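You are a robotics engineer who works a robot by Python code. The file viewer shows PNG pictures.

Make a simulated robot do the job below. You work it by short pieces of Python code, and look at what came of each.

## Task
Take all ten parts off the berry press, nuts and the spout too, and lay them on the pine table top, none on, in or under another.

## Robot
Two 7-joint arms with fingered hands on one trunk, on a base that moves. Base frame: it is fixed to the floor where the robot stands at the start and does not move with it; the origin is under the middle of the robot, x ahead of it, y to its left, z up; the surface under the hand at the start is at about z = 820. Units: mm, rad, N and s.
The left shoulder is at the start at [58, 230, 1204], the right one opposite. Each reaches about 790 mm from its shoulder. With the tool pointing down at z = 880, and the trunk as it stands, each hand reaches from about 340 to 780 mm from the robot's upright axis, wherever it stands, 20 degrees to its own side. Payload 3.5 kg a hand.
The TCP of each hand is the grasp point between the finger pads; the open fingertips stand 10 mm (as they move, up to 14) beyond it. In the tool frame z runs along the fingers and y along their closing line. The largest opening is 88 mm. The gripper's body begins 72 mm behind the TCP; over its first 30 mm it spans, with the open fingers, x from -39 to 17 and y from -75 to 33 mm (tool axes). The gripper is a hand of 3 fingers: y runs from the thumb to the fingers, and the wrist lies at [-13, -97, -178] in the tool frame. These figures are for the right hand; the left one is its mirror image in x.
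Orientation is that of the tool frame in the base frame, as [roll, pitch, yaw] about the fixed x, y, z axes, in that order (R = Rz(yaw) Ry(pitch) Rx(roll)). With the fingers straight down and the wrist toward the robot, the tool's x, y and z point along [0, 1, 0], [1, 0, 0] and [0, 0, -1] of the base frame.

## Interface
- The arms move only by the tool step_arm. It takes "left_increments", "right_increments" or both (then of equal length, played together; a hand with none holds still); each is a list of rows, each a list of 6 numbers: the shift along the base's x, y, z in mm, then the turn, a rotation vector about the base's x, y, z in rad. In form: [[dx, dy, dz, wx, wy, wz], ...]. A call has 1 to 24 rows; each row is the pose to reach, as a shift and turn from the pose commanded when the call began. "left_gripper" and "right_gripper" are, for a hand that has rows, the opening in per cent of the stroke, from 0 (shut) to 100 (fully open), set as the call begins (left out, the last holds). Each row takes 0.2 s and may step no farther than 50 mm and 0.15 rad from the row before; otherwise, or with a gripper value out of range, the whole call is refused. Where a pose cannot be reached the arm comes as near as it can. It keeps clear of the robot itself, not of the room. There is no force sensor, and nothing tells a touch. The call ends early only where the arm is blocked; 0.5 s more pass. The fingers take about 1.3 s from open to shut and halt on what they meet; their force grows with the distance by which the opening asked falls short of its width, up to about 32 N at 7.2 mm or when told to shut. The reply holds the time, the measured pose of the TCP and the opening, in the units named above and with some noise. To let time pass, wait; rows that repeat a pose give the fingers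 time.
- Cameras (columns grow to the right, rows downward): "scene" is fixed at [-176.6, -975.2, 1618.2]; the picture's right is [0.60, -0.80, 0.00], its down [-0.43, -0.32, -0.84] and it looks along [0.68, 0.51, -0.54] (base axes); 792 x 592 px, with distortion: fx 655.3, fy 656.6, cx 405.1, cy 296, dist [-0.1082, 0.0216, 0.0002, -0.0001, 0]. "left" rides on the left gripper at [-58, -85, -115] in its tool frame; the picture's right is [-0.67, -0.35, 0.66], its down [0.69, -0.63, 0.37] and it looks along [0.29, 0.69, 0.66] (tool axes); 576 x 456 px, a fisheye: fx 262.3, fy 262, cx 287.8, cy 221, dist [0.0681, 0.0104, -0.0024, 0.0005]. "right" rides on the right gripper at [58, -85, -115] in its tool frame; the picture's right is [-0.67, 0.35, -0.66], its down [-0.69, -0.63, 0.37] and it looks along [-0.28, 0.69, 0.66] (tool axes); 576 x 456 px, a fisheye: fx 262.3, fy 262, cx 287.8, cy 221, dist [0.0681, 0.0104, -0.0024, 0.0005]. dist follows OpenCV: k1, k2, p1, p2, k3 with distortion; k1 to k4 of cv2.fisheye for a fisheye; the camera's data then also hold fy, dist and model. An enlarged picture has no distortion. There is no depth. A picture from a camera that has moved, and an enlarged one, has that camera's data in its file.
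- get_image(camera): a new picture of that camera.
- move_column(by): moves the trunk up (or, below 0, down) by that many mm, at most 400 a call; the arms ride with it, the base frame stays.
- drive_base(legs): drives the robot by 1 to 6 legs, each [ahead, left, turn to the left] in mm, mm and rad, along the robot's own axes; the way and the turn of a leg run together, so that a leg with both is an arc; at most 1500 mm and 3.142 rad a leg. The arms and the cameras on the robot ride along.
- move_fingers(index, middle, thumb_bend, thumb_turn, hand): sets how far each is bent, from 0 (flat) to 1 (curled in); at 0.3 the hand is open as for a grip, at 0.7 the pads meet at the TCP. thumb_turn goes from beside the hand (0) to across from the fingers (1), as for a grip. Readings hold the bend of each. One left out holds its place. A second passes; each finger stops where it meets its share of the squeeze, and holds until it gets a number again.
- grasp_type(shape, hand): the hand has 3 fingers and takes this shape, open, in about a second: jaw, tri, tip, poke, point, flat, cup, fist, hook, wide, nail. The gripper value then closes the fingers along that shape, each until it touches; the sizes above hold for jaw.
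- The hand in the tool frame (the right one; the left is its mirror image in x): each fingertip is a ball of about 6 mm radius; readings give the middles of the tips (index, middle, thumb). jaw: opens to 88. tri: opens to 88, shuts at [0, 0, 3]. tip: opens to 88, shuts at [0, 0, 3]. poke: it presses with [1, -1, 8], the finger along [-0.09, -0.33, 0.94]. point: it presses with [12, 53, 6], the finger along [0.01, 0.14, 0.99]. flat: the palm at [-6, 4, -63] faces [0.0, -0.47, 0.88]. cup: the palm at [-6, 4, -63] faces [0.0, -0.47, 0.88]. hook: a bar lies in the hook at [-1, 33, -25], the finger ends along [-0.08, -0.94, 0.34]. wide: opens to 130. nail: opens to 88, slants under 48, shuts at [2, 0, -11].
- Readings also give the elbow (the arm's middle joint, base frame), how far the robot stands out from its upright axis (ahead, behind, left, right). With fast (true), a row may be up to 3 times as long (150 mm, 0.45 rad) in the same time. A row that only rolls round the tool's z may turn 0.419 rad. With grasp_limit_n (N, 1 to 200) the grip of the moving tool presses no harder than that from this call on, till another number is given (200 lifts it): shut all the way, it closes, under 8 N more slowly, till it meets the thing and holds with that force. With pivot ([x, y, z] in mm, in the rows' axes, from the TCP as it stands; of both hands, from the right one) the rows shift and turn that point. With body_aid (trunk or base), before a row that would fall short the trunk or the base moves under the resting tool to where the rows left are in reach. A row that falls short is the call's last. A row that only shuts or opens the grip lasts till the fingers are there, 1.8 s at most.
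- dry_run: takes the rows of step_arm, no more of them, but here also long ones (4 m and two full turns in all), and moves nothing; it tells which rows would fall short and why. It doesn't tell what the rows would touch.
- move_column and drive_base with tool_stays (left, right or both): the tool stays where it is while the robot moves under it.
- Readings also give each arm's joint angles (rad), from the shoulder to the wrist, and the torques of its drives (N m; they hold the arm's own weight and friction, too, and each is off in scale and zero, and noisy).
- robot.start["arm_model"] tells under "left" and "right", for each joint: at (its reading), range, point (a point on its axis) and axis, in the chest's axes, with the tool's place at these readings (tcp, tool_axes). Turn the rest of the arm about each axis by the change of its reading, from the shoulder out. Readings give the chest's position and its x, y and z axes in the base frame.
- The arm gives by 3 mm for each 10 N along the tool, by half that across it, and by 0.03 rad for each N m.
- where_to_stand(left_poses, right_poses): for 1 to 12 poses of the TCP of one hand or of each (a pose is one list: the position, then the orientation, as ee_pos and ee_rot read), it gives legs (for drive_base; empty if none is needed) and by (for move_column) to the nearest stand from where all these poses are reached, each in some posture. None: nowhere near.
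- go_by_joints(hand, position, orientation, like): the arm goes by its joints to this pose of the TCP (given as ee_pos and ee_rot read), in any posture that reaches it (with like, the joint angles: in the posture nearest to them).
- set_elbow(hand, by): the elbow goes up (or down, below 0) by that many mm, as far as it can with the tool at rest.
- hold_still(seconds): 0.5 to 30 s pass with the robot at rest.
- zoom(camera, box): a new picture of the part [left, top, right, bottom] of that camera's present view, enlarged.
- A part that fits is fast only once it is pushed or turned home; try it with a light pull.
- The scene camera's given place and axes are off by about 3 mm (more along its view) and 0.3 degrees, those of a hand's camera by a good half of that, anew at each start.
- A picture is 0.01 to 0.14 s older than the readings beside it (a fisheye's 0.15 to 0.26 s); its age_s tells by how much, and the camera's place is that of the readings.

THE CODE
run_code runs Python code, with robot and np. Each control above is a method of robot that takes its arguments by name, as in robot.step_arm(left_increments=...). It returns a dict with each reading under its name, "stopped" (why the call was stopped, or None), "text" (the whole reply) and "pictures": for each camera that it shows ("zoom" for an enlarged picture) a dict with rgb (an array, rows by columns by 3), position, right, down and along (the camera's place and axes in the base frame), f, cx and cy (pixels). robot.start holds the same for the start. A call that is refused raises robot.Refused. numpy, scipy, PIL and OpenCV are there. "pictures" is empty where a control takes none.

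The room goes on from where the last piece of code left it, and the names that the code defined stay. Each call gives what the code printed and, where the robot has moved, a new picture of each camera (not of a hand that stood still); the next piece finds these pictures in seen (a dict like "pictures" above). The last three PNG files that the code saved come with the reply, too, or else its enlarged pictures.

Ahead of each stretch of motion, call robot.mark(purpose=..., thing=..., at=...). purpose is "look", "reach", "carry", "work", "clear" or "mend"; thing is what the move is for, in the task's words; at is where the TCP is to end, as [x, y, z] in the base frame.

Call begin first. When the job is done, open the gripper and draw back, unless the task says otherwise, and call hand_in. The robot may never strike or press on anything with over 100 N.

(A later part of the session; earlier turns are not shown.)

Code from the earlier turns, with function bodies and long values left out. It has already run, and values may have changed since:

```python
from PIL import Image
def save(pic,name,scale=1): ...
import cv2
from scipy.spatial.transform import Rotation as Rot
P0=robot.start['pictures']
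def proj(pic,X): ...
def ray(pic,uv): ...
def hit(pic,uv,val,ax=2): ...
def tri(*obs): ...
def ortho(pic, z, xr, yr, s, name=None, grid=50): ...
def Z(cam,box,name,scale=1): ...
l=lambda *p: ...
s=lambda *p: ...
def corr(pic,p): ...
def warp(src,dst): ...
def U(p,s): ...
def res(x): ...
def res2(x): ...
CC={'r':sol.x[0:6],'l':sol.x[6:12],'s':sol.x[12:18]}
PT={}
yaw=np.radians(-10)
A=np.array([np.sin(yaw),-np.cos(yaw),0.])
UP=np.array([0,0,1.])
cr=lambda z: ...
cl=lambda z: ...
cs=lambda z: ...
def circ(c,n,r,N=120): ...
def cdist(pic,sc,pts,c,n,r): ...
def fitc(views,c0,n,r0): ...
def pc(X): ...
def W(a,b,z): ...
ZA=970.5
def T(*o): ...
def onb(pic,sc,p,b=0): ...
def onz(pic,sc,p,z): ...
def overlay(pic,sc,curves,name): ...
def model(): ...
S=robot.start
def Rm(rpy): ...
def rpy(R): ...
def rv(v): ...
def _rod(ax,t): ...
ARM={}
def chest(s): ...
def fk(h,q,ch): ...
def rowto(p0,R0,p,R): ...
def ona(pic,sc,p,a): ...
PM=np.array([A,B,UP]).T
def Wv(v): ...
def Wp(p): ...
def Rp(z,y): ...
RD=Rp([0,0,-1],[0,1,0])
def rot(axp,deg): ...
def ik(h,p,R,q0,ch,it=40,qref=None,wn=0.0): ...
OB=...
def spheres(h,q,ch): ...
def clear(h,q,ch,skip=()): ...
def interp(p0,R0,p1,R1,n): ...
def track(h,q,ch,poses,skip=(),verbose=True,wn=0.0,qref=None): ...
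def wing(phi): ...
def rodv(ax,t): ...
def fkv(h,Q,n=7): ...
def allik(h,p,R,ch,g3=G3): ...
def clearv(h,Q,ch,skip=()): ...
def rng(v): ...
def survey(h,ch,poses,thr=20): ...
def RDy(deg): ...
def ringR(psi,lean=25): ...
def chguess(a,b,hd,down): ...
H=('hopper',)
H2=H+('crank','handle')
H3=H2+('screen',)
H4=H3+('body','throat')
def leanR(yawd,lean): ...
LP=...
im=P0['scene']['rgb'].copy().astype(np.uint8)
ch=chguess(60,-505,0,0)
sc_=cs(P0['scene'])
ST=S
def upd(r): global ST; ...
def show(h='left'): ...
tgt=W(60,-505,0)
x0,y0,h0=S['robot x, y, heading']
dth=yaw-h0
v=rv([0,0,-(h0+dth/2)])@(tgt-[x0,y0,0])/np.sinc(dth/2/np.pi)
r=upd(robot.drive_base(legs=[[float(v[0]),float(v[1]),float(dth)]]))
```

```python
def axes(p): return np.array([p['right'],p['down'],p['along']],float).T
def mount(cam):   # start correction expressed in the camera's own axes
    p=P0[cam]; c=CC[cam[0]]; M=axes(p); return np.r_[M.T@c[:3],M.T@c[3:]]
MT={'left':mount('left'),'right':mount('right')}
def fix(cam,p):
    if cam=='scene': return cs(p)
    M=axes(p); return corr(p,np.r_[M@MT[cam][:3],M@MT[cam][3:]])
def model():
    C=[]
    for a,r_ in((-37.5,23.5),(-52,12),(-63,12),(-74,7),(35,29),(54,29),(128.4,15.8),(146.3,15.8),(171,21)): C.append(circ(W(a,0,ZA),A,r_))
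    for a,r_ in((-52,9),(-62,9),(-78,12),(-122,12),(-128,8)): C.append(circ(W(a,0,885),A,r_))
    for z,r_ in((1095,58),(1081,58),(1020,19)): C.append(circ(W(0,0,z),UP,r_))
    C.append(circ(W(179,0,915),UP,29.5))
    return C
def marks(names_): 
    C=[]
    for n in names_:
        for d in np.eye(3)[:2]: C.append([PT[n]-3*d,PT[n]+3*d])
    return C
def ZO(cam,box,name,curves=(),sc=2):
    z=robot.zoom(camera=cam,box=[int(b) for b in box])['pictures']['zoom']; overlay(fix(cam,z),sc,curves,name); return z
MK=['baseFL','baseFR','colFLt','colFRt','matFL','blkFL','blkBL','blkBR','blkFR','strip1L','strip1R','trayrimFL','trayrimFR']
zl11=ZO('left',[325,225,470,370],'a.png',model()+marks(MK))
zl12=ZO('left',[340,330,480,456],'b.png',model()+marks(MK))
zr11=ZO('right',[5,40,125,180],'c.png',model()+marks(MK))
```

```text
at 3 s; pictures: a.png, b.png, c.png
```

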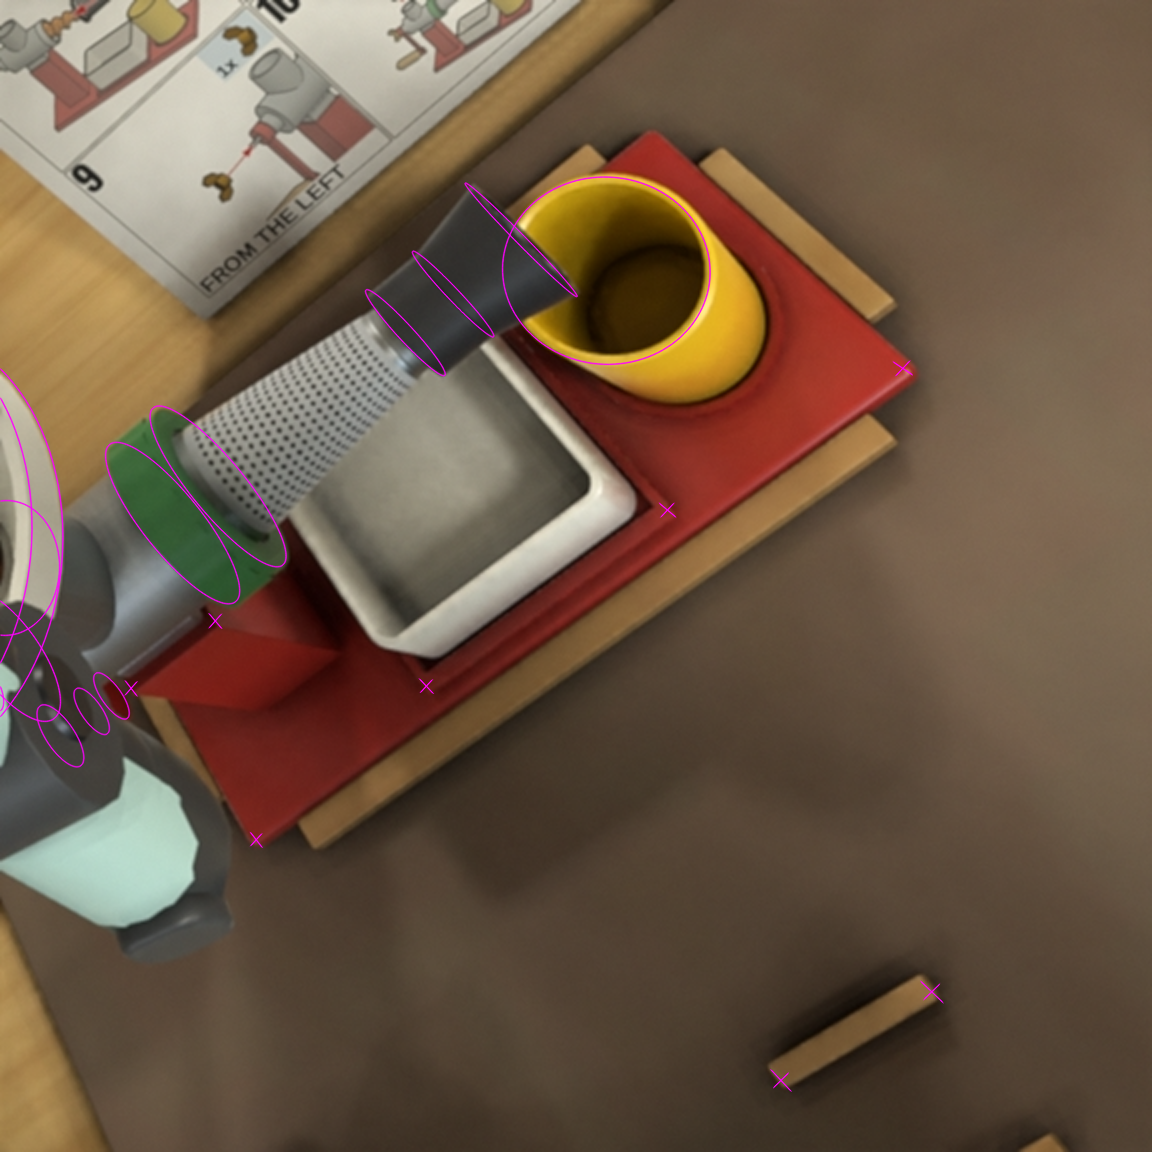

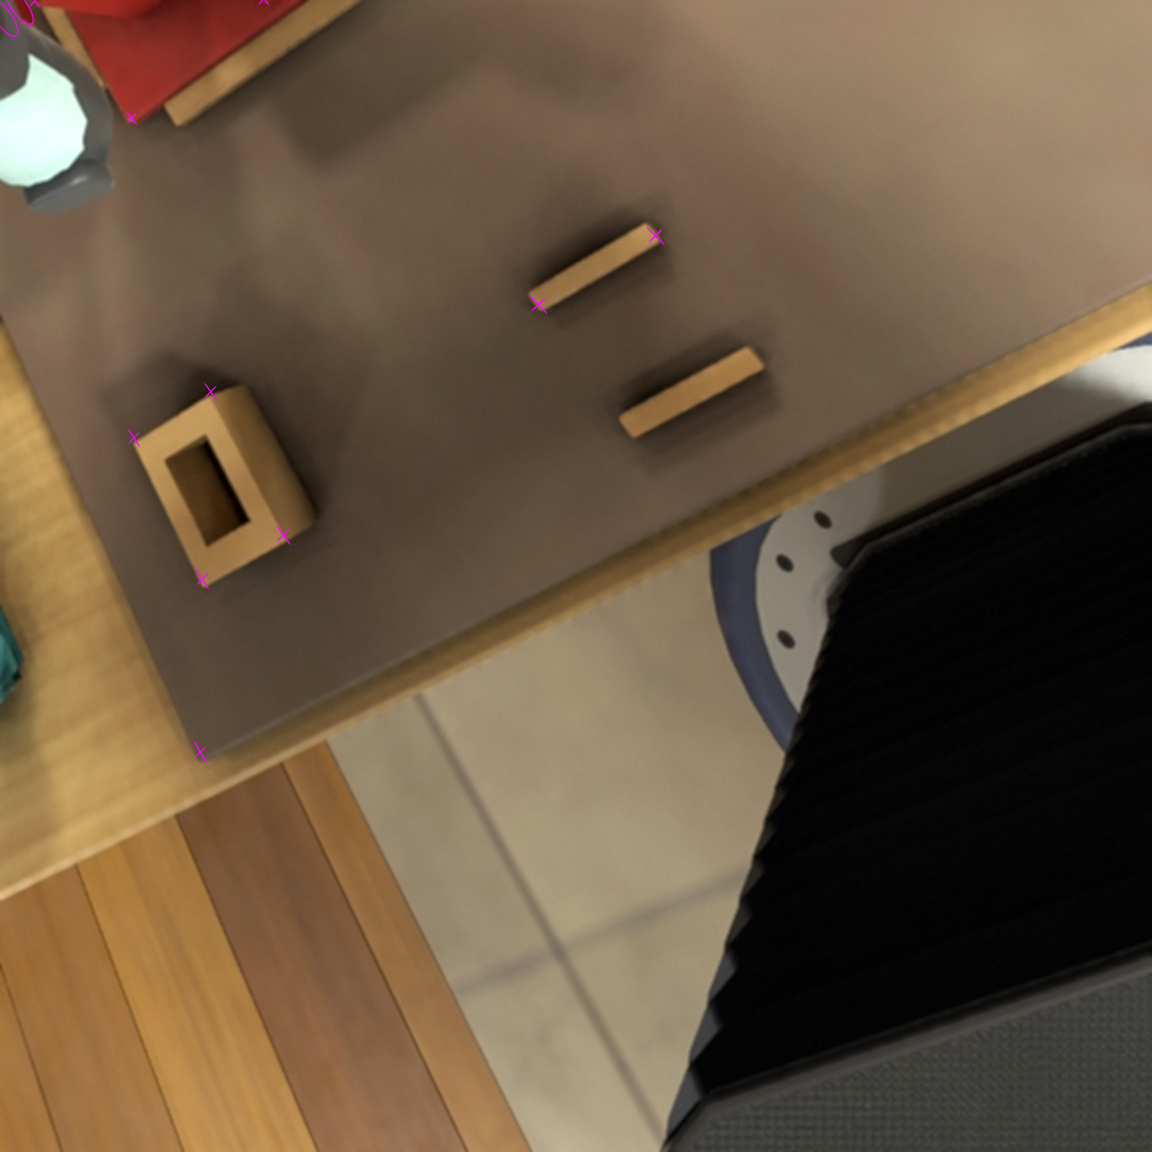

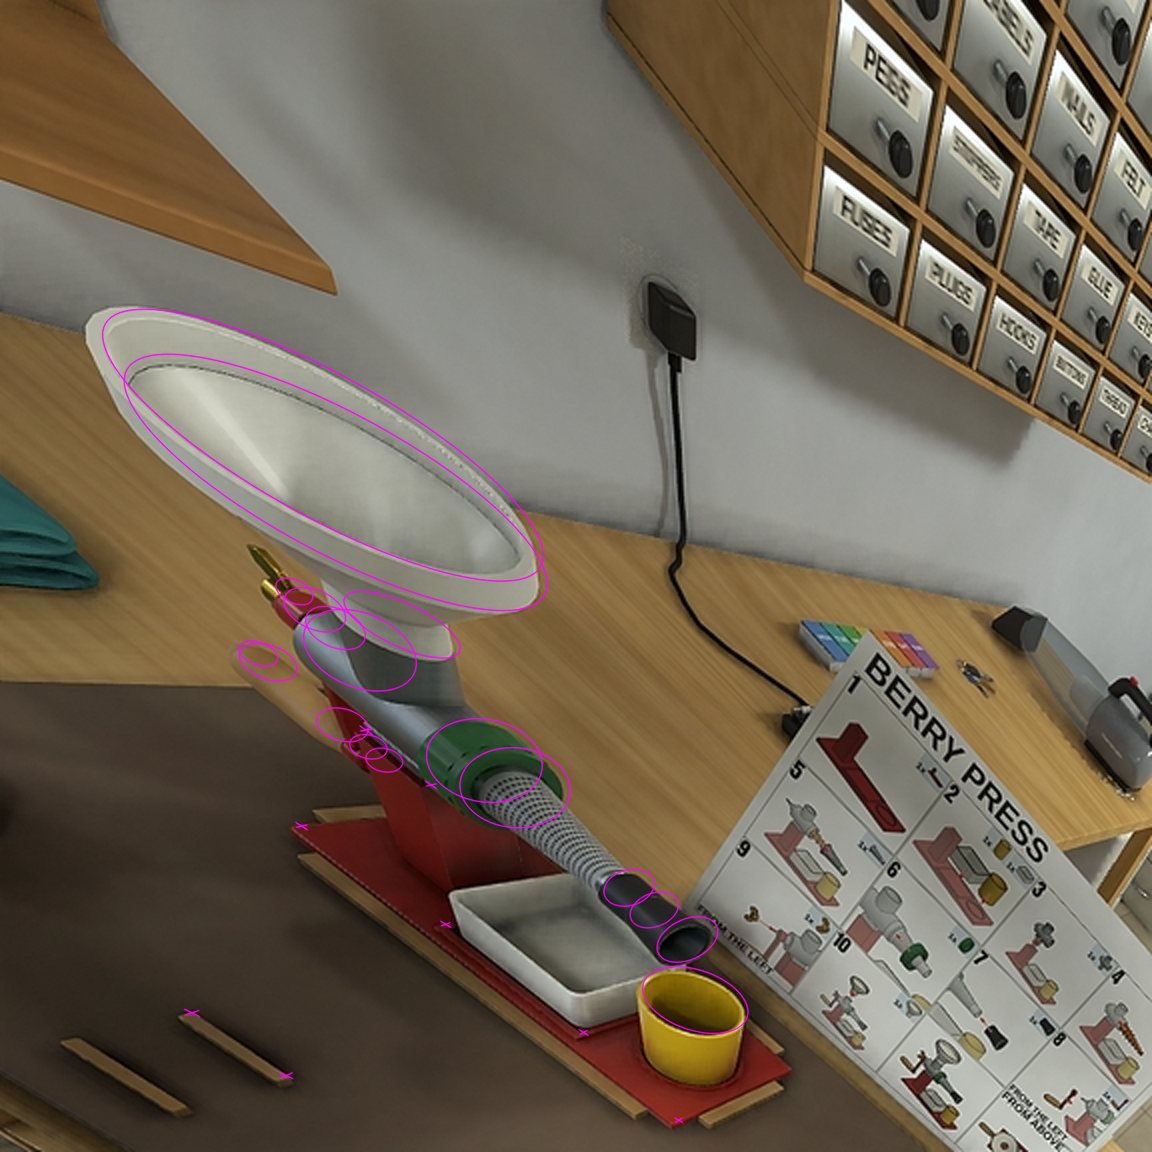

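```python
CMD={h:(np.array(ST[h+'_ee_pos']),Rm(ST[h+'_ee_rot'])) for h in('left','right')}
def sync(h='left'): CMD[h]=(np.array(ST[h+'_ee_pos']),Rm(ST[h+'_ee_rot']))
def dry(h,poses):
    p0,R0=CMD[h]; t=robot.dry_run(**{h+'_increments':[rowto(p0,R0,p,R) for p,R in poses]})['text']; return t.split('\n')[0][:330]
def qnow(h='left'): return np.array(ST[h+'_joint angles'])
def sim(h,poses,skip=H,q=None,**k): return track(h,qnow(h) if q is None else q,chest(ST),[('%d'%i,p,R) for i,(p,R) in enumerate(poses)],skip=skip,**k)[0]
base=[(W(0,0,1140),RD),(W(0,0,1080),RD),(W(0,0,1130),RD)]
for yw in(60,40,80):
    Rq=leanR(yw,62)
    ps=base+[(W(-170,150,1040),leanR(yw*.7,45)),(W(-232,215,900),Rq),(W(-232,215,874),Rq)]
    print(yw,dry('left',ps)); sim('left',ps)
```

```text
60 left hand would fall short: row 5, 6 (row 5: joint 5 at its end (1 is at the shoulder); short by 121.0 mm and 0.314 rad; another posture of the arm reaches the last pose; with body_aid the robot looks for a place from which the rows are in reach)
0              err    0 clear (113, 'upper', 'wall')       elbow [-279. -201. 1343.] q [ 2.1  1.  -1.6  1.9 -2.2  1.5 -2.2] lim j4 0.65
1              err    0 clear (112, 'upper', 'wall')       elbow [-279. -187. 1316.] q [ 2.   0.9 -1.6  1.9 -2.3  1.5 -2. ] lim j5 0.57
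2              err    0 clear (112, 'upper', 'wall')       elbow [-279. -199. 1339.] q [ 2.1  0.9 -1.6  1.9 -2.2  1.5 -2.1] lim j4 0.64
3              err    0 clear (5, 'upper', 'wall')         elbow [-387. -229. 1208.] q [ 1.4  1.2 -1.4  1.7 -2.7  1.  -1.1] lim j5 0.19
4              err  593 clear (-30, 'fore', 'wall')        elbow [-472. -430. 1115.] q [ 0.   1.4 -0.2  1.9 -2.8  1.1 -0.5] lim j5 0.04
5              err  747 clear (-66, 'wrist', 'wall')       elbow [-471. -400. 1128.] q [ 0.3  1.5 -0.9  1.5 -2.8  0.3 -0.3] lim j5 0.04
40 every row is in reach
0              err    0 clear (113, 'upper', 'wall')       elbow [-279. -201. 1343.] q [ 2.1  1.  -1.6  1.9 -2.2  1.5 -2.2] lim j4 0.65
1              err    0 clear (112, 'upper', 'wall')       elbow [-279. -187. 1316.] q [ 2.   0.9 -1.6  1.9 -2.3  1.5 -2. ] lim j5 0.57
2              err    0 clear (112, 'upper', 'wall')       elbow [-279. -199. 1339.] q [ 2.1  0.9 -1.6  1.9 -2.2  1.5 -2.1] lim j4 0.64
3              err    0 clear (-4, 'upper', 'wall')        elbow [-396. -238. 1201.] q [ 1.4  1.2 -1.3  1.6 -2.3  0.7 -1.5] lim j5 0.55
4              err    0 clear (-22, 'wrist', 'shelf')      elbow [-353. -232. 1057.] q [ 0.9  0.9 -1.   1.1 -2.8  0.2 -1. ] lim j5 0.06
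5              err    0 clear (-22, 'wrist', 'shelf')      elbow [-341. -231. 1041.] q [ 0.9  0.8 -0.9  1.  -2.8  0.1 -1. ] lim j5 0.03
80 every row is in reach
0              err    0 clear (113, 'upper', 'wall')       elbow [-279. -201. 1343.] q [ 2.1  1.  -1.6  1.9 -2.2  1.5 -2.2] lim j4 0.65
1              err    0 clear (112, 'upper', 'wall')       elbow [-279. -187. 1316.] q [ 2.   0.9 -1.6  1.9 -2.3  1.5 -2. ] lim j5 0.57
2              err    0 clear (112, 'upper', 'wall')       elbow [-279. -199. 1339.] q [ 2.1  0.9 -1.6  1.9 -2.2  1.5 -2.1] lim j4 0.64
3              err    0 clear (26, 'upper', 'wall')        elbow [-366. -211. 1219.] q [ 1.5  1.1 -1.5  1.7 -2.8  1.3 -1. ] lim j5 0.03
4              err    0 clear (20, 'wrist', 'handle')      elbow [-217. -141. 1191.] q [ 1.7  0.5 -2.5  1.1 -2.8  1.   0.4] lim j3 0.06
5              err    0 clear (-1, 'wrist', 'handle')      elbow [-213. -141. 1166.] q [ 1.6  0.5 -2.5  1.1 -2.8  1.   0.4] lim j5 0.06
at 3 s; pictures: scene
```

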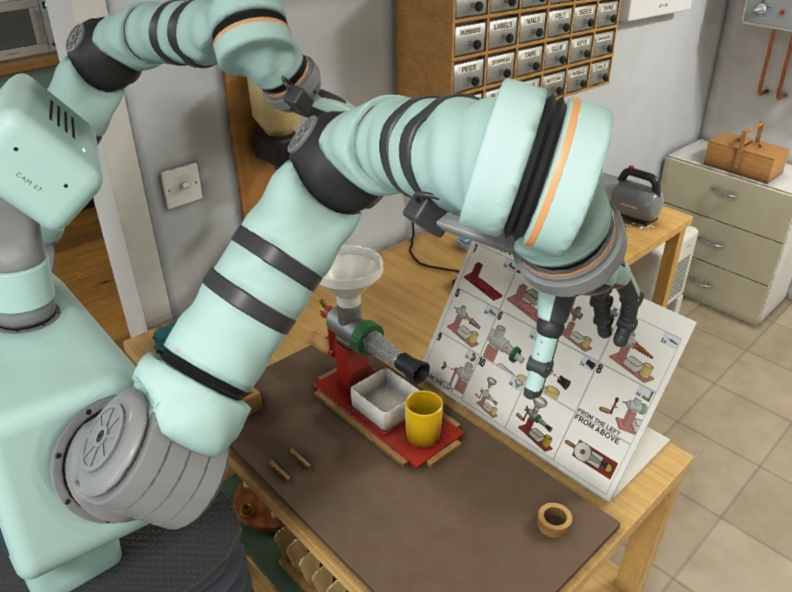

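```python
def logv(R):
    w=np.stack([R[:,2,1]-R[:,1,2],R[:,0,2]-R[:,2,0],R[:,1,0]-R[:,0,1]],1)/2; s_=np.linalg.norm(w,axis=1); c=(np.trace(R,axis1=1,axis2=2)-1)/2
    return w*(np.arctan2(s_,c)/np.maximum(s_,1e-9))[:,None]
JW=np.ones(7)
def trackv(h,Q,ch,poses,skip=(),step=1.0):
    m=ARM[h]; Q=np.array(Q,float).reshape(-1,7).copy(); N=len(Q); emax=np.zeros(N); cmin=np.full(N,1e9); lmin=np.full(N,9.); hist=[Q.copy()]; trav=np.zeros(N); vmax=np.zeros(N)
    p0,R0=poses[0]
    for p,R in poses[1:]:
        n=int(max(1,np.ceil(max(np.linalg.norm(p-p0)/(20*step),np.linalg.norm(Rot.from_matrix(R@R0.T).as_rotvec())/(0.07*step)))))
        for pi,Ri in interp(p0,R0,p,R,n):
            pl=ch[1].T@(pi-ch[0]); Rl=ch[1].T@Ri; Qo=Q.copy()
            for it in range(3):
                Rr,t,P,AX=fkv(h,Q); tcp=Rr@m['tcp']+t; e=np.c_[(pl-tcp)/300,logv(Rl@(Rr@m['R']).transpose(0,2,1))]
                J=np.concatenate([np.cross(AX,tcp[:,None]-P)/300,AX],2).transpose(0,2,1)*JW
                dq=JW*(J.transpose(0,2,1)@np.linalg.solve(J@J.transpose(0,2,1)+5e-4*np.eye(6),e[...,None]))[...,0]
                dq*=np.minimum(1,0.4/np.maximum(np.abs(dq).max(1),1e-9))[:,None]
                Q=np.clip(Q+dq,m['lo'],m['hi'])
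            emax=np.maximum(emax,np.linalg.norm(e,axis=1)*300); lmin=np.minimum(lmin,np.minimum(Q-m['lo'],m['hi']-Q).min(1))
            cmin=np.minimum(cmin,clearv(h,Q,ch,skip)[0]); trav+=np.linalg.norm(Q-Qo,axis=1); vmax=np.maximum(vmax,np.abs(Q-Qo).max(1))
        hist.append(Q.copy()); p0,R0=p,R
    return dict(e=emax,c=cmin,l=lmin,h=np.stack(hist,1),trav=trav,v=vmax)
def fq(q): return '['+' '.join('%.1f'%x for x in q)+']'
def best(name,poses,skip=H,ch=None,h='left',cthr=10,lthr=0.08):
    ch=ch or chest(ST); Q=allik(h,*poses[0],ch)
    if not len(Q): print(name,'none'); return
    r=trackv(h,Q,ch,poses,skip); ok=(r['e']<5)&(r['c']>cthr)&(r['l']>lthr); txt=name
    for sg in(1,-1):
        g=ok&(Q[:,5]*sg>0)
        if g.any():
            sc=np.minimum(r['c'],40)/40+np.minimum(r['l'],.5)/.5-r['trav']*.03; i=np.where(g)[0][sc[g].argmax()]
            txt+='\n   %+d q3 %s c %.0f l %.2f trav %.1f %s -> %s'%(sg,rng(Q[g,2]),r['c'][i],r['l'][i],r['trav'][i],fq(Q[i]),fq(r['h'][i,-1]))
        else: txt+='\n   %+d no'%sg
    print(txt); return Q,r
for yw in(50,60,70):
    Rq=leanR(yw,62); best('hopper %d'%yw,base+[(W(-170,150,1040),leanR(yw*.7,45)),(W(-228,215,900),Rq),(W(-228,215,874),Rq)])
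best('wing',[(W(-110,0,ZA),wing(-90)),(W(-78,0,ZA),wing(-90)),(W(-78,0,ZA),wing(30)),(W(-78,0,ZA),wing(-90))],cthr=5)
best('wing place',[(W(-78,0,ZA),wing(-60)),(W(-110,0,ZA),wing(-60)),(W(-190,60,900),RD),(W(-190,60,832),RD)])
best('crank',[(W(-100,0,ZA),wing(-90)),(W(-60,0,ZA),wing(-90)),(W(-100,0,ZA),wing(-90)),(W(-235,52,900),RD),(W(-235,52,830),RD)],skip=H2)
best('spout',[(W(138,0,1030),RD),(W(138,0,ZA),RD),(W(175,0,ZA),RD),(W(150,0,1070),RD),(W(-150,110,1050),RD),(W(-195,125,838),RD)],skip=H2)
best('ring',[(W(45,0,ZA),ringR(0,30)),(W(45,0,ZA),ringR(40,30)),(W(45,0,ZA),ringR(-70,30)),(W(45,0,ZA),ringR(40,30))],skip=H2)
best('ring place',[(W(45,0,ZA),ringR(0,30)),(W(165,0,ZA),ringR(0,30)),(W(150,0,1070),ringR(0,20)),(W(-100,120,1030),leanR(35,40)),(W(-125,135,836),leanR(45,55))],skip=H2)
```

```text
hopper 50
   +1 no
   -1 no
hopper 60
   +1 no
   -1 q3 -1.0..-0.6 c 28 l 0.55 trav 3.4 [1.6 0.8 -0.9 1.9 1.9 -2.2 2.1] -> [0.7 0.6 -0.5 1.1 0.0 -0.7 2.5]
hopper 70
   +1 no
   -1 q3 -0.9..-0.6 c 16 l 0.31 trav 3.5 [1.5 0.7 -0.8 1.8 1.9 -2.4 2.1] -> [0.8 0.5 -0.5 1.1 -0.1 -0.9 2.7]
wing
   +1 no
   -1 q3 0.1..0.1 c 15 l 0.13 trav 6.3 [0.3 0.4 0.1 1.7 2.0 -1.1 0.7] -> [0.3 0.3 0.1 1.7 1.9 -1.0 0.7]
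wing place
   +1 no
   -1 q3 -0.1..0.9 c 43 l 0.71 trav 1.6 [0.3 0.5 0.0 1.8 1.7 -1.2 1.5] -> [0.6 0.7 -0.4 1.6 0.9 -1.4 1.0]
crank
   +1 no
   -1 q3 0.0..0.8 c 22 l 0.67 trav 2.0 [0.3 0.3 0.1 1.7 2.0 -1.1 0.7] -> [0.5 0.7 -0.3 1.6 0.9 -1.4 0.9]
spout
   +1 q3 -2.1..-1.4 c 55 l 0.55 trav 2.6 [2.1 0.4 -1.8 1.6 -2.2 1.4 -1.8] -> [1.5 0.9 -1.8 1.3 -2.3 0.6 -2.1]
   -1 q3 -2.2..-0.4 c 40 l 0.68 trav 2.8 [2.0 0.5 -1.6 1.6 1.7 -1.5 2.1] -> [1.3 1.0 -1.6 1.3 1.2 -0.8 1.3]
ring
   +1 no
   -1 no
ring place
   +1 no
   -1 q3 -1.6..-1.1 c 17 l 0.35 trav 4.3 [1.6 0.4 -1.4 1.6 1.7 -2.4 2.2] -> [0.7 0.7 -0.8 1.5 0.1 -0.8 2.5]
at 3 s; pictures: none, as the robot has not moved
```

```python
def jpath(h,q0,q1,skip=(),n=20,ch=None,pr=True):
    ch=ch or chest(ST); p0=fk(h,q0,ch)[0]; p1=fk(h,q1,ch)[0]; dev=0; cm=(1e9,); L=[]
    for t in np.linspace(0,1,n+1):
        q=q0+(q1-q0)*t; p,R,P,_=fk(h,q,ch); u=np.clip((p-p0)@(p1-p0)/max((p1-p0)@(p1-p0),1e-6),0,1); dev=max(dev,np.linalg.norm(p-p0-u*(p1-p0))); cm=min(cm,clear(h,q,ch,skip)); L.append(pc(p))
    L=np.array(L)
    if pr: print('dev %.0f'%dev,cm,'tcp',np.round(L[::max(1,n//5)]).tolist())
    return dev,cm,L
ch=chest(ST)
Q=allik('left',W(0,0,1150),RD,ch); Q=Q[Q[:,5]<0]
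for q in Q[::2]:
    print(fq(q),end=' '); jpath('left',qnow(),q)
for lean in(0,15,30):
  for lo,hi in((-60,30),(-70,10),(-45,45)):
    best('ring lean %d %d..%d'%(lean,lo,hi),[(W(45,0,ZA),ringR(0,lean)),(W(45,0,ZA),ringR(hi,lean)),(W(45,0,ZA),ringR(lo,lean)),(W(45,0,ZA),ringR(hi,lean))],skip=H2)
```

```text
[1.5 0.6 -0.6 1.8 2.0 -2.6 2.2] dev 225 (110, 'palm', 'hopper') tcp [[144.0, -113.0, 1315.0], [284.0, -196.0, 1340.0], [293.0, -152.0, 1479.0], [201.0, 13.0, 1439.0], [98.0, 50.0, 1261.0], [0.0, -0.0, 1150.0]]
[1.6 0.8 -0.9 1.8 1.9 -2.2 2.1] dev 201 (110, 'palm', 'hopper') tcp [[144.0, -113.0, 1315.0], [266.0, -182.0, 1331.0], [286.0, -148.0, 1453.0], [205.0, 3.0, 1440.0], [101.0, 59.0, 1278.0], [0.0, -0.0, 1150.0]]
[1.8 0.9 -1.1 1.8 1.9 -2.0 2.0] dev 183 (108, 'upper', 'wall') tcp [[144.0, -113.0, 1315.0], [252.0, -173.0, 1324.0], [280.0, -144.0, 1430.0], [210.0, -6.0, 1430.0], [105.0, 59.0, 1285.0], [0.0, -0.0, 1150.0]]
[2.0 0.9 -1.4 1.8 1.9 -1.7 1.9] dev 166 (108, 'upper', 'wall') tcp [[144.0, -113.0, 1315.0], [241.0, -167.0, 1317.0], [276.0, -143.0, 1408.0], [217.0, -16.0, 1415.0], [110.0, 55.0, 1286.0], [0.0, -0.0, 1150.0]]
[2.2 1.0 -1.6 1.8 1.9 -1.5 1.8] dev 150 (110, 'palm', 'hopper') tcp [[144.0, -113.0, 1315.0], [232.0, -163.0, 1309.0], [273.0, -143.0, 1384.0], [224.0, -25.0, 1395.0], [115.0, 49.0, 1282.0], [0.0, -0.0, 1150.0]]
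[2.4 0.9 -1.9 1.8 1.9 -1.3 1.8] dev 137 (110, 'palm', 'hopper') tcp [[144.0, -113.0, 1315.0], [225.0, -161.0, 1300.0], [269.0, -145.0, 1359.0], [230.0, -35.0, 1370.0], [121.0, 41.0, 1273.0], [0.0, 0.0, 1150.0]]
[2.5 0.8 -2.1 1.8 2.0 -1.0 1.7] dev 129 (110, 'palm', 'hopper') tcp [[144.0, -113.0, 1315.0], [218.0, -163.0, 1289.0], [266.0, -149.0, 1330.0], [236.0, -47.0, 1340.0], [127.0, 32.0, 1259.0], [0.0, 0.0, 1150.0]]
[2.7 0.7 -2.4 1.8 2.1 -0.8 1.5] dev 130 (110, 'palm', 'hopper') tcp [[144.0, -113.0, 1315.0], [212.0, -168.0, 1274.0], [264.0, -159.0, 1297.0], [242.0, -61.0, 1301.0], [133.0, 21.0, 1238.0], [0.0, 0.0, 1150.0]]
ring lean 0 -60..30
   +1 no
   -1 q3 -1.4..-0.8 c 45 l 0.46 trav 5.5 [1.2 0.5 -0.9 1.8 1.3 -2.2 2.0] -> [1.3 0.4 -0.8 1.4 1.9 -2.3 1.9]
ring lean 0 -70..10
   +1 no
   -1 q3 -1.4..-0.2 c 39 l 0.46 trav 4.4 [1.2 0.5 -0.9 1.8 1.3 -2.2 2.0] -> [1.2 0.4 -0.8 1.7 1.5 -2.3 1.9]
ring lean 0 -45..45
   +1 no
   -1 q3 -1.5..-0.8 c 45 l 0.45 trav 6.0 [1.3 0.6 -1.0 1.8 1.4 -2.1 2.0] -> [1.5 0.4 -1.0 1.0 2.2 -2.3 1.7]
ring lean 15 -60..30
   +1 no
   -1 q3 -1.1..-0.9 c 54 l 0.27 trav 4.9 [1.3 0.4 -1.0 1.7 1.5 -2.4 2.1] -> [1.4 0.3 -0.9 1.3 1.9 -2.5 1.9]
ring lean 15 -70..10
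   +1 no
   -1 q3 -1.1..-0.4 c 38 l 0.22 trav 3.8 [1.3 0.4 -1.0 1.7 1.5 -2.4 2.1] -> [1.3 0.4 -0.9 1.6 1.6 -2.5 2.0]
ring lean 15 -45..45
   +1 no
   -1 q3 -1.2..-0.9 c 54 l 0.29 trav 5.6 [1.3 0.4 -1.0 1.7 1.5 -2.4 2.1] -> [1.5 0.2 -0.9 0.9 2.1 -2.6 1.7]
ring lean 30 -60..30
   +1 no
   -1 no
ring lean 30 -70..10
   +1 no
   -1 no
ring lean 30 -45..45
   +1 no
   -1 no
at 3 s; pictures: none, as the robot has not moved
```

```python
def handpts(h,q,ch):
    p,R,_,_=fk(h,q,ch); return [(p+R@np.array(c,float),14,'finger') for c in((0,55,0),(0,-55,0),(0,60,-40),(0,-55,-40))]
def selfd(q0,q1,n=24):
    ch=chest(ST); Rr=spheres('right',qnow('right'),ch); b=(1e9,)
    for t in np.linspace(0,1,n+1):
        q=q0+(q1-q0)*t
        for c,r_,nm in spheres('left',q,ch)+handpts('left',q,ch):
            for c2,r2,nm2 in Rr: b=min(b,(round(np.linalg.norm(c-c2)-r_-r2),nm,nm2,round(t,2)))
    return b
ch=chest(ST)
Q=allik('left',W(0,0,1150),RD,ch); Q=Q[Q[:,5]<0]
for q in Q[1:8:2]: print(fq(q),selfd(qnow(),q))
for via in(W(40,-40,1290),W(20,-60,1270),W(70,-60,1300)):
    qv=trackv('left',qnow(),ch,[CMD['left'],(via,RD)])['h'][0,-1]; print('via',pc(via),fq(qv))
    for q in Q[1:6:2]: print(fq(q),selfd(qv,q),end=' '); jpath('left',qv,q)
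```

```text
[1.5 0.7 -0.8 1.8 1.9 -2.4 2.1] (-59, 'finger', 'upper', np.float64(0.25))
[1.7 0.8 -1.0 1.8 1.9 -2.1 2.0] (-56, 'finger', 'upper', np.float64(0.25))
[1.9 0.9 -1.2 1.8 1.9 -1.8 1.9] (-43, 'finger', 'upper', np.float64(0.29))
[2.1 1.0 -1.5 1.8 1.9 -1.6 1.9] (-40, 'finger', 'upper', np.float64(0.29))
via [  40.  -40. 1290.] [2.4 0.9 -1.5 1.6 -2.0 1.8 -2.4]
[1.5 0.7 -0.8 1.8 1.9 -2.4 2.1] (23, 'finger', 'upper', np.float64(0.25)) dev 251 (110, 'palm', 'hopper') tcp [[40.0, -40.0, 1290.0], [203.0, -114.0, 1322.0], [226.0, -87.0, 1452.0], [147.0, 43.0, 1424.0], [69.0, 67.0, 1261.0], [0.0, -0.0, 1150.0]]
[1.7 0.8 -1.0 1.8 1.9 -2.1 2.0] (39, 'finger', 'upper', np.float64(0.25)) dev 231 (110, 'palm', 'hopper') tcp [[40.0, -40.0, 1290.0], [186.0, -105.0, 1313.0], [219.0, -83.0, 1428.0], [152.0, 35.0, 1418.0], [72.0, 71.0, 1271.0], [0.0, -0.0, 1150.0]]
[1.9 0.9 -1.2 1.8 1.9 -1.8 1.9] (47, 'finger', 'upper', np.float64(0.29)) dev 214 (106, 'upper', 'wall') tcp [[40.0, -40.0, 1290.0], [173.0, -101.0, 1306.0], [215.0, -82.0, 1407.0], [158.0, 27.0, 1406.0], [76.0, 69.0, 1274.0], [0.0, -0.0, 1150.0]]
via [  20.  -60. 1270.] [2.4 1.0 -1.5 1.8 -2.0 1.8 -2.4]
[1.5 0.7 -0.8 1.8 1.9 -2.4 2.1] (26, 'finger', 'upper', np.float64(0.29)) dev 264 (110, 'palm', 'hopper') tcp [[20.0, -60.0, 1270.0], [184.0, -137.0, 1306.0], [215.0, -109.0, 1441.0], [143.0, 27.0, 1422.0], [66.0, 62.0, 1262.0], [0.0, -0.0, 1150.0]]
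[1.7 0.8 -1.0 1.8 1.9 -2.1 2.0] (38, 'finger', 'upper', np.float64(0.29)) dev 243 (110, 'palm', 'hopper') tcp [[20.0, -60.0, 1270.0], [167.0, -129.0, 1296.0], [208.0, -105.0, 1415.0], [148.0, 20.0, 1412.0], [69.0, 65.0, 1270.0], [0.0, -0.0, 1150.0]]
[1.9 0.9 -1.2 1.8 1.9 -1.8 1.9] (47, 'finger', 'upper', np.float64(0.29)) dev 226 (106, 'upper', 'wall') tcp [[20.0, -60.0, 1270.0], [154.0, -124.0, 1288.0], [203.0, -103.0, 1392.0], [154.0, 12.0, 1398.0], [74.0, 62.0, 1272.0], [0.0, -0.0, 1150.0]]
via [  70.  -60. 1300.] [2.5 0.8 -1.5 1.6 -2.0 1.8 -2.4]
[1.5 0.7 -0.8 1.8 1.9 -2.4 2.1] (-5, 'finger', 'upper', np.float64(0.25)) dev 239 (110, 'palm', 'hopper') tcp [[70.0, -60.0, 1300.0], [223.0, -135.0, 1327.0], [245.0, -106.0, 1456.0], [164.0, 32.0, 1429.0], [78.0, 64.0, 1264.0], [0.0, -0.0, 1150.0]]
[1.7 0.8 -1.0 1.8 1.9 -2.1 2.0] (11, 'finger', 'upper', np.float64(0.25)) dev 218 (110, 'palm', 'hopper') tcp [[70.0, -60.0, 1300.0], [207.0, -126.0, 1318.0], [238.0, -102.0, 1433.0], [169.0, 24.0, 1423.0], [81.0, 67.0, 1274.0], [0.0, -0.0, 1150.0]]
[1.9 0.9 -1.2 1.8 1.9 -1.8 1.9] (20, 'finger', 'upper', np.float64(0.29)) dev 201 (106, 'upper', 'wall') tcp [[70.0, -60.0, 1300.0], [194.0, -120.0, 1311.0], [233.0, -101.0, 1411.0], [175.0, 15.0, 1411.0], [85.0, 65.0, 1277.0], [0.0, -0.0, 1150.0]]
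at 3 s; pictures: none, as the robot has not moved
```

```python
ch=chest(ST); res_=[]
for via in((60,-20,1320),(60,0,1340),(40,-40,1320),(80,0,1330),(50,-20,1350)):
    qv=trackv('left',qnow(),ch,[CMD['left'],(W(*via),RD)])['h'][0,-1]
    for end in((0,0,1170),(0,0,1210)):
        Q=allik('left',W(*end),RD,ch); Q=Q[Q[:,5]<0]
        for q in Q[2:7:2]:
            d,c,_=jpath('left',qv,q,pr=False); print(via,end,fq(q),round(d),c[0],selfd(qv,q,12)[0])
ps=[(W(0,0,1170),RD)]+base[1:]+[(W(-120,110,1080),leanR(40,35)),(W(-215,205,930),leanR(60,62)),(W(-228,215,874),leanR(60,62))]
Q=allik('left',*ps[0],ch); Q=Q[Q[:,5]<0]; r=trackv('left',Q,ch,ps,H)
for i in range(len(Q)): print(fq(Q[i]),'e %.0f c %.0f l %.2f'%(r['e'][i],r['c'][i],r['l'][i]),fq(r['h'][i,-1]))
```

```text
(60, -20, 1320) (0, 0, 1170) [1.7 0.8 -0.9 1.8 2.0 -2.3 2.1] 232 121 39
(60, -20, 1320) (0, 0, 1170) [1.8 0.9 -1.1 1.8 1.9 -2.0 2.0] 215 110 48
(60, -20, 1320) (0, 0, 1170) [2.0 0.9 -1.4 1.8 1.9 -1.7 1.9] 202 110 55
(60, -20, 1320) (0, 0, 1210) [1.8 0.8 -0.9 1.7 2.0 -2.3 2.0] 247 128 40
(60, -20, 1320) (0, 0, 1210) [1.9 0.9 -1.1 1.7 2.0 -2.0 1.9] 230 116 48
(60, -20, 1320) (0, 0, 1210) [2.1 0.9 -1.4 1.7 2.0 -1.8 1.8] 218 115 53
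(60, 0, 1340) (0, 0, 1170) [1.7 0.8 -0.9 1.8 2.0 -2.3 2.1] 224 121 63
(60, 0, 1340) (0, 0, 1170) [1.8 0.9 -1.1 1.8 1.9 -2.0 2.0] 210 110 70
(60, 0, 1340) (0, 0, 1170) [2.0 0.9 -1.4 1.8 1.9 -1.7 1.9] 199 110 75
(60, 0, 1340) (0, 0, 1210) [1.8 0.8 -0.9 1.7 2.0 -2.3 2.0] 240 128 65
(60, 0, 1340) (0, 0, 1210) [1.9 0.9 -1.1 1.7 2.0 -2.0 1.9] 225 116 71
(60, 0, 1340) (0, 0, 1210) [2.1 0.9 -1.4 1.7 2.0 -1.8 1.8] 214 115 74
(40, -40, 1320) (0, 0, 1170) [1.7 0.8 -0.9 1.8 2.0 -2.3 2.1] 239 121 34
(40, -40, 1320) (0, 0, 1170) [1.8 0.9 -1.1 1.8 1.9 -2.0 2.0] 222 110 45
(40, -40, 1320) (0, 0, 1170) [2.0 0.9 -1.4 1.8 1.9 -1.7 1.9] 208 110 52
(40, -40, 1320) (0, 0, 1210) [1.8 0.8 -0.9 1.7 2.0 -2.3 2.0] 254 128 35
(40, -40, 1320) (0, 0, 1210) [1.9 0.9 -1.1 1.7 2.0 -2.0 1.9] 237 116 44
(40, -40, 1320) (0, 0, 1210) [2.1 0.9 -1.4 1.7 2.0 -1.8 1.8] 224 115 50
(80, 0, 1330) (0, 0, 1170) [1.7 0.8 -0.9 1.8 2.0 -2.3 2.1] 221 121 54
(80, 0, 1330) (0, 0, 1170) [1.8 0.9 -1.1 1.8 1.9 -2.0 2.0] 206 110 61
(80, 0, 1330) (0, 0, 1170) [2.0 0.9 -1.4 1.8 1.9 -1.7 1.9] 195 110 66
(80, 0, 1330) (0, 0, 1210) [1.8 0.8 -0.9 1.7 2.0 -2.3 2.0] 236 128 55
(80, 0, 1330) (0, 0, 1210) [1.9 0.9 -1.1 1.7 2.0 -2.0 1.9] 222 116 61
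(80, 0, 1330) (0, 0, 1210) [2.1 0.9 -1.4 1.7 2.0 -1.8 1.8] 210 115 64
(50, -20, 1350) (0, 0, 1170) [1.7 0.8 -0.9 1.8 2.0 -2.3 2.1] 226 121 52
(50, -20, 1350) (0, 0, 1170) [1.8 0.9 -1.1 1.8 1.9 -2.0 2.0] 212 110 60
(50, -20, 1350) (0, 0, 1170) [2.0 0.9 -1.4 1.8 1.9 -1.7 1.9] 200 110 65
(50, -20, 1350) (0, 0, 1210) [1.8 0.8 -0.9 1.7 2.0 -2.3 2.0] 241 128 55
(50, -20, 1350) (0, 0, 1210) [1.9 0.9 -1.1 1.7 2.0 -2.0 1.9] 226 116 61
(50, -20, 1350) (0, 0, 1210) [2.1 0.9 -1.4 1.7 2.0 -1.8 1.8] 214 115 65
[1.5 0.6 -0.6 1.8 2.0 -2.6 2.2] e 0 c 28 l 0.21 [0.7 0.5 -0.3 1.1 0.0 -0.7 2.3]
[1.6 0.7 -0.8 1.8 2.0 -2.4 2.1] e 0 c 28 l 0.45 [0.7 0.6 -0.5 1.1 0.0 -0.7 2.5]
[1.7 0.8 -0.9 1.8 2.0 -2.3 2.1] e 0 c 28 l 0.35 [0.8 0.7 -0.6 1.1 0.0 -0.7 2.7]
[1.8 0.8 -1.0 1.8 1.9 -2.1 2.0] e 0 c 19 l 0.17 [0.9 0.7 -0.8 1.1 0.0 -0.7 2.8]
[1.8 0.9 -1.1 1.8 1.9 -2.0 2.0] e 0 c 14 l 0.02 [0.9 0.8 -1.0 1.1 0.1 -0.7 3.0]
[1.9 0.9 -1.2 1.8 1.9 -1.8 1.9] e 12 c 14 l 0.00 [0.9 0.8 -1.0 1.1 0.1 -0.8 3.0]
[2.0 0.9 -1.4 1.8 1.9 -1.7 1.9] e 20 c 16 l 0.00 [0.9 0.8 -1.0 1.1 0.1 -0.8 3.0]
[2.1 1.0 -1.5 1.8 1.9 -1.6 1.8] e 24 c 21 l 0.00 [0.9 0.8 -1.0 1.1 0.1 -0.8 3.0]
[2.2 1.0 -1.6 1.8 2.0 -1.5 1.8] e 28 c 25 l 0.00 [0.9 0.8 -1.0 1.1 0.1 -0.8 3.0]
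[2.3 0.9 -1.8 1.8 2.0 -1.4 1.8] e 32 c 26 l 0.00 [0.9 0.8 -1.0 1.1 0.1 -0.8 3.0]
[2.4 0.9 -1.9 1.8 2.0 -1.3 1.7] e 35 c 26 l 0.00 [0.9 0.8 -1.0 1.1 0.1 -0.8 3.0]
[2.5 0.9 -2.0 1.8 2.0 -1.2 1.7] e 37 c 26 l 0.00 [0.9 0.8 -1.0 1.1 0.1 -0.8 3.0]
[2.6 0.9 -2.1 1.8 2.1 -1.1 1.6] e 39 c 26 l 0.00 [0.9 0.8 -1.0 1.1 0.1 -0.8 3.0]
[2.7 0.8 -2.2 1.8 2.1 -1.0 1.6] e 40 c 26 l 0.00 [0.9 0.8 -1.0 1.1 0.1 -0.8 3.0]
[2.7 0.7 -2.4 1.8 2.2 -0.8 1.5] e 40 c 26 l 0.00 [0.9 0.8 -1.0 1.1 0.1 -0.8 3.0]
[2.8 0.6 -2.5 1.8 2.3 -0.7 1.3] e 49 c 26 l 0.00 [0.9 0.8 -1.0 1.1 0.1 -0.8 3.0]
at 3 s; pictures: none, as the robot has not moved
```

```python
def plan(h,wps,v=42,w=0.135,acc=0.34):
    """wps: (p,R[,speed factor of the leg that ends there[,blend mm]]); gives poses, one per row"""
    pts=[CMD[h]]+[(np.asarray(x[0],float),x[1]) for x in wps]; sf=[x[2] if len(x)>2 else 1. for x in wps]; bl=[x[3] if len(x)>3 else 25. for x in wps]
    sl=lambda a,b,t:(a[0]+(b[0]-a[0])*t,rv(Rot.from_matrix(b[1]@a[1].T).as_rotvec()*t)@a[1])
    ln=lambda a,b:max(np.linalg.norm(b[0]-a[0])/v,np.linalg.norm(Rot.from_matrix(b[1]@a[1].T).as_rotvec())/w)
    L=[max(ln(pts[i],pts[i+1]),1e-6) for i in range(len(wps))]; D=[pts[0]]; F=[sf[0]]; t0=0
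    for i in range(len(wps)):
        t1=1 if i==len(wps)-1 else 1-min(.45,bl[i]/v/L[i])
        for t in np.linspace(t0,t1,max(3,int(L[i]*12)))[1:]: D.append(sl(pts[i],pts[i+1],t));F.append(sf[i])
        if i<len(wps)-1:
            t0=min(.45,bl[i]/v/L[i+1]); a=sl(pts[i],pts[i+1],t1); c=sl(pts[i+1],pts[i+2],t0)
            for t in np.linspace(0,1,14)[1:]: D.append(sl(sl(a,pts[i+1],t),sl(pts[i+1],c,t),t));F.append(sf[i]+(sf[i+1]-sf[i])*t)
    ds=np.array([max(ln(D[i],D[i+1]),1e-7) for i in range(len(D)-1)]); V=np.array(F,float); V[0]=V[-1]=0.02
    for i in range(len(ds)): V[i+1]=min(V[i+1],np.sqrt(V[i]**2+2*acc*ds[i]))
    for i in range(len(ds)-1,-1,-1): V[i]=min(V[i],np.sqrt(V[i+1]**2+2*acc*ds[i]))
    T_=np.r_[0,np.cumsum(2*ds/(V[1:]+V[:-1]))]; n=max(1,int(np.ceil(T_[-1]))); out=[]
    for t in np.linspace(0,T_[-1],n+1)[1:]:
        i=min(np.searchsorted(T_,t)-1,len(ds)-1); out.append(sl(D[i],D[i+1],min(1,(t-T_[i])/(T_[i+1]-T_[i]))))
    return out
LOG=[]
def play(h,poses,grip=None,limit=None,**k):
    n=len(poses); nch=int(np.ceil(n/24)); idx=np.linspace(0,n,nch+1).round().astype(int)
    for j in range(nch):
        part=poses[idx[j]:idx[j+1]]; p0,R0=CMD[h]; a={h+'_increments':[rowto(p0,R0,p,R) for p,R in part]}
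        if grip is not None and j==0: a[h+'_gripper']=float(grip)
        if limit is not None and j==0: a['grasp_limit_n']=float(limit)
        q0=qnow(h); ch0=chest(ST); r=upd(robot.step_arm(**a,**k)); LOG.append((h,q0,ch0,[CMD[h]]+part,qnow(h),chest(ST))); CMD[h]=part[-1]
        e=np.array(r[h+'_ee_pos'])-CMD[h][0]; ea=Rot.from_matrix(Rm(r[h+'_ee_rot'])@CMD[h][1].T).as_rotvec()
        if r['stopped'] or 'short' in r['text'] or 'blocked' in r['text']:
            print(r['text'][:600]); print('off',PM.T@e,np.round(PM.T@ea,3).tolist()); return False
    print('rows',n,'off',PM.T@e,np.round(PM.T@ea*1000).tolist(),'mrad'); return True
def go(wps,grip=None,limit=None,h='left',**k): return play(h,plan(h,wps,**k),grip,limit)
def check(wps,skip=H,h='left',**k):
    ps=plan(h,wps,**k); r=trackv(h,qnow(h),chest(ST),[CMD[h]]+ps,skip); sub=[ps[i] for i in np.unique(np.linspace(0,len(ps)-1,min(24,len(ps))).round().astype(int))]
    cm=min(clear(h,q,chest(ST),skip) for q in r['h'][0])
    print('rows',len(ps),'e %.0f lim %.2f vmax %.2f'%(r['e'][0],r['l'][0],r['v'][0]),cm,fq(r['h'][0,-1]),'|',dry(h,sub)); return r
def joints(p,R,like,h='left'):
    r=upd(robot.go_by_joints(hand=h,position=[float(x) for x in p],orientation=[float(x) for x in rpy(R)],like=[float(x) for x in like])); CMD[h]=(np.asarray(p,float),R); return r
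robot.mark(purpose='reach',thing='hopper',at=W(0,0,1080).tolist())
r=check([(W(85,0,1325),RD)])
go([(W(85,0,1325),RD)]); show()
Q=allik('left',W(0,0,1160),RD,chest(ST)); Q=Q[Q[:,5]<0]
for q in Q[2:7]:
    d,c,_=jpath('left',qnow(),q,pr=False); print(fq(q),round(d),c,selfd(qnow(),q,16))
```

```text
rows 6 e 0 lim 0.37 vmax 0.04 (224, 'upper', 'wall') [2.4 0.6 -1.5 1.2 -1.9 1.8 -2.6] | every row is in reach
rows 6 off [-3.3 -1.6  1.6] [-1.0, -3.0, 2.0] mrad
t 4.9 left tcp [  81.7   -1.6 1326.6] z [0.003, -0.001, -1.0] y [-0.002, 1.0, -0.001] w 87.7
   q [2.459, 0.649, -1.539, 1.211, -1.932, 1.817, -2.625] elbow [-172.4 -234.5 1418.4] tips [[-5.3, 49.5, 2.4], [8.6, 50.3, 3.1], [-0.2, -49.5, 0.9]] tau [12.23, 3.79, 4.46, -4.51, -0.47, -0.38, 0.03]
[1.6 0.8 -0.9 1.8 1.9 -2.2 2.1] 217 (120, 'palm', 'hopper') (48, 'finger', 'upper', np.float64(0.25))
[1.7 0.8 -1.0 1.8 1.9 -2.1 2.0] 209 (113, 'upper', 'wall') (52, 'finger', 'upper', np.float64(0.25))
[1.8 0.9 -1.1 1.8 1.9 -2.0 2.0] 202 (109, 'upper', 'wall') (56, 'finger', 'upper', np.float64(0.25))
[1.9 0.9 -1.2 1.8 1.9 -1.8 1.9] 196 (107, 'upper', 'wall') (59, 'finger', 'upper', np.float64(0.25))
[2.0 0.9 -1.4 1.8 1.9 -1.7 1.9] 190 (108, 'upper', 'wall') (61, 'finger', 'upper', np.float64(0.25))
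at 5 s; pictures: scene, left
```

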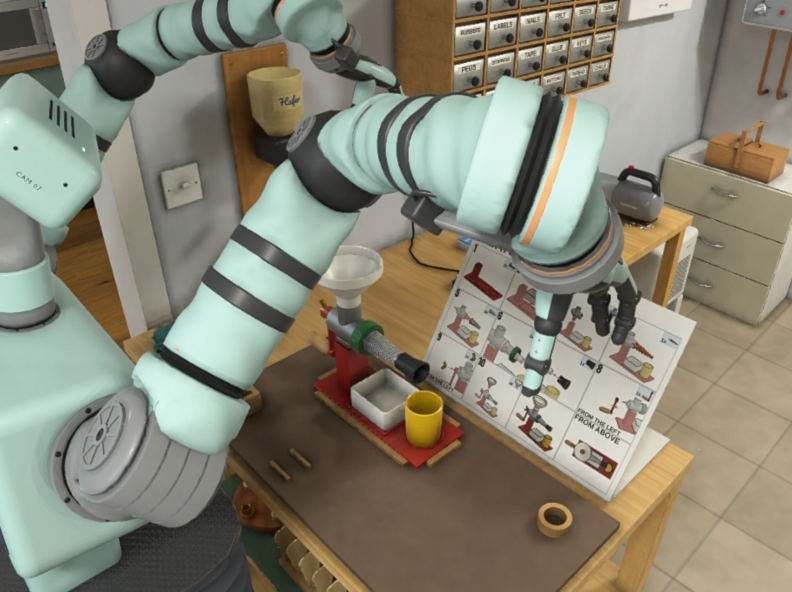

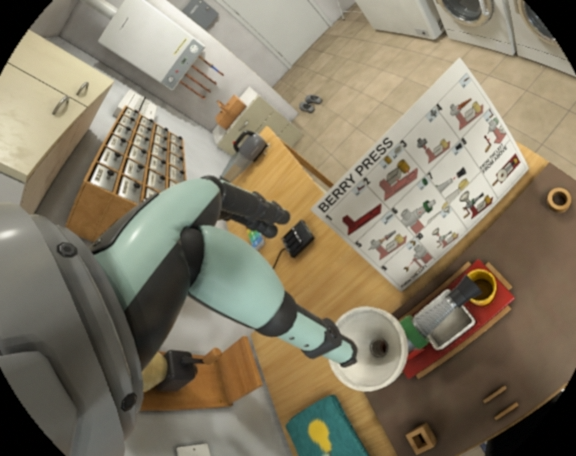

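```python
Q=allik('left',W(0,0,1150),RD,chest(ST)); Q=Q[Q[:,5]<0]
for want in(-0.88,-1.12,-1.38):
    q=Q[np.abs(Q[:,2]-want).argmin()]
    try:
        r=joints(W(0,0,1150),RD,q); print('like',fq(q)); print(r['text'][:120]); break
    except robot.Refused as e: print('refused',e)
show()
```

```text
like [1.6 0.8 -0.9 1.8 1.9 -2.2 2.1]
time: 9.1
left_ee_pos: [491.9, -350.7, 1148.9]
left_ee_rot: [-3.136, -0.001, 1.395]
left_grip_width: 87.9
left_shape: ja
t 9.1 left tcp [  -1.4   -0.6 1148.9] z [-0.001, -0.006, -1.0] y [0.001, 1.0, -0.006] w 87.9
   q [1.658, 0.801, -0.913, 1.848, 1.922, -2.206, 2.063] elbow [-278.9 -161.1 1232.1] tips [[-5.3, 49.5, 2.4], [8.6, 50.3, 3.1], [-0.2, -49.5, 0.9]] tau [14.51, 2.82, 6.02, -1.84, -0.45, -0.35, 0.09]
at 9 s; pictures: scene, left
```

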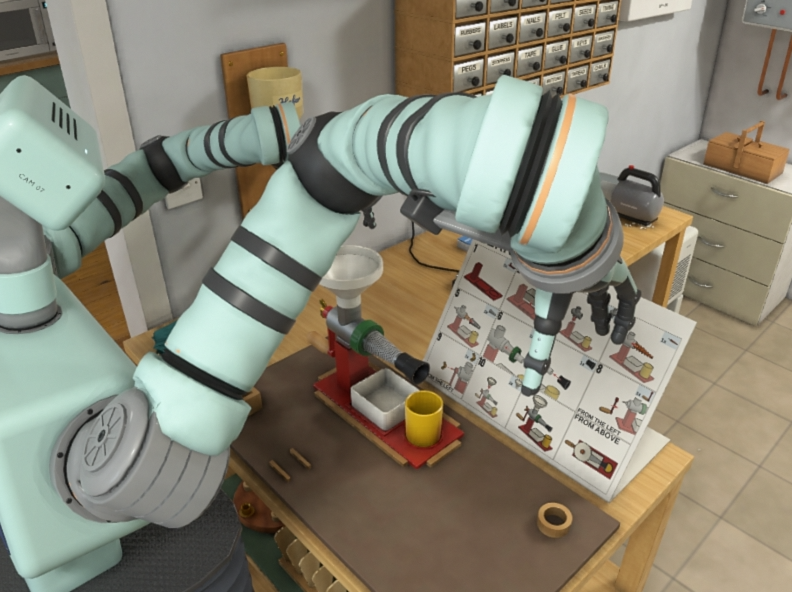

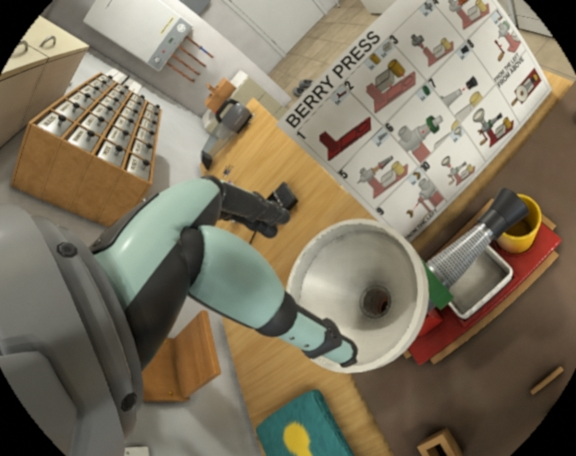

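```python
r=upd(robot.grasp_type(shape='wide',hand='left')); show()
zl13=ZO('left',[270,170,560,420],'a.png',model()+marks(MK))
```

```text
t 10.0 left tcp [  -1.4   -0.8 1149.1] z [-0.001, -0.006, -1.0] y [0.001, 1.0, -0.006] w 125.8
   q [1.66, 0.801, -0.913, 1.847, 1.923, -2.206, 2.061] elbow [-275.3 -156.1 1232.1] tips [[-4.7, 68.4, -9.7], [9.2, 69.1, -10.3], [2.2, -69.9, -12.7]] tau [14.19, 2.63, 6.31, -1.86, -0.58, -0.27, 0.03]
at 10 s; pictures: scene, left, a.png
```

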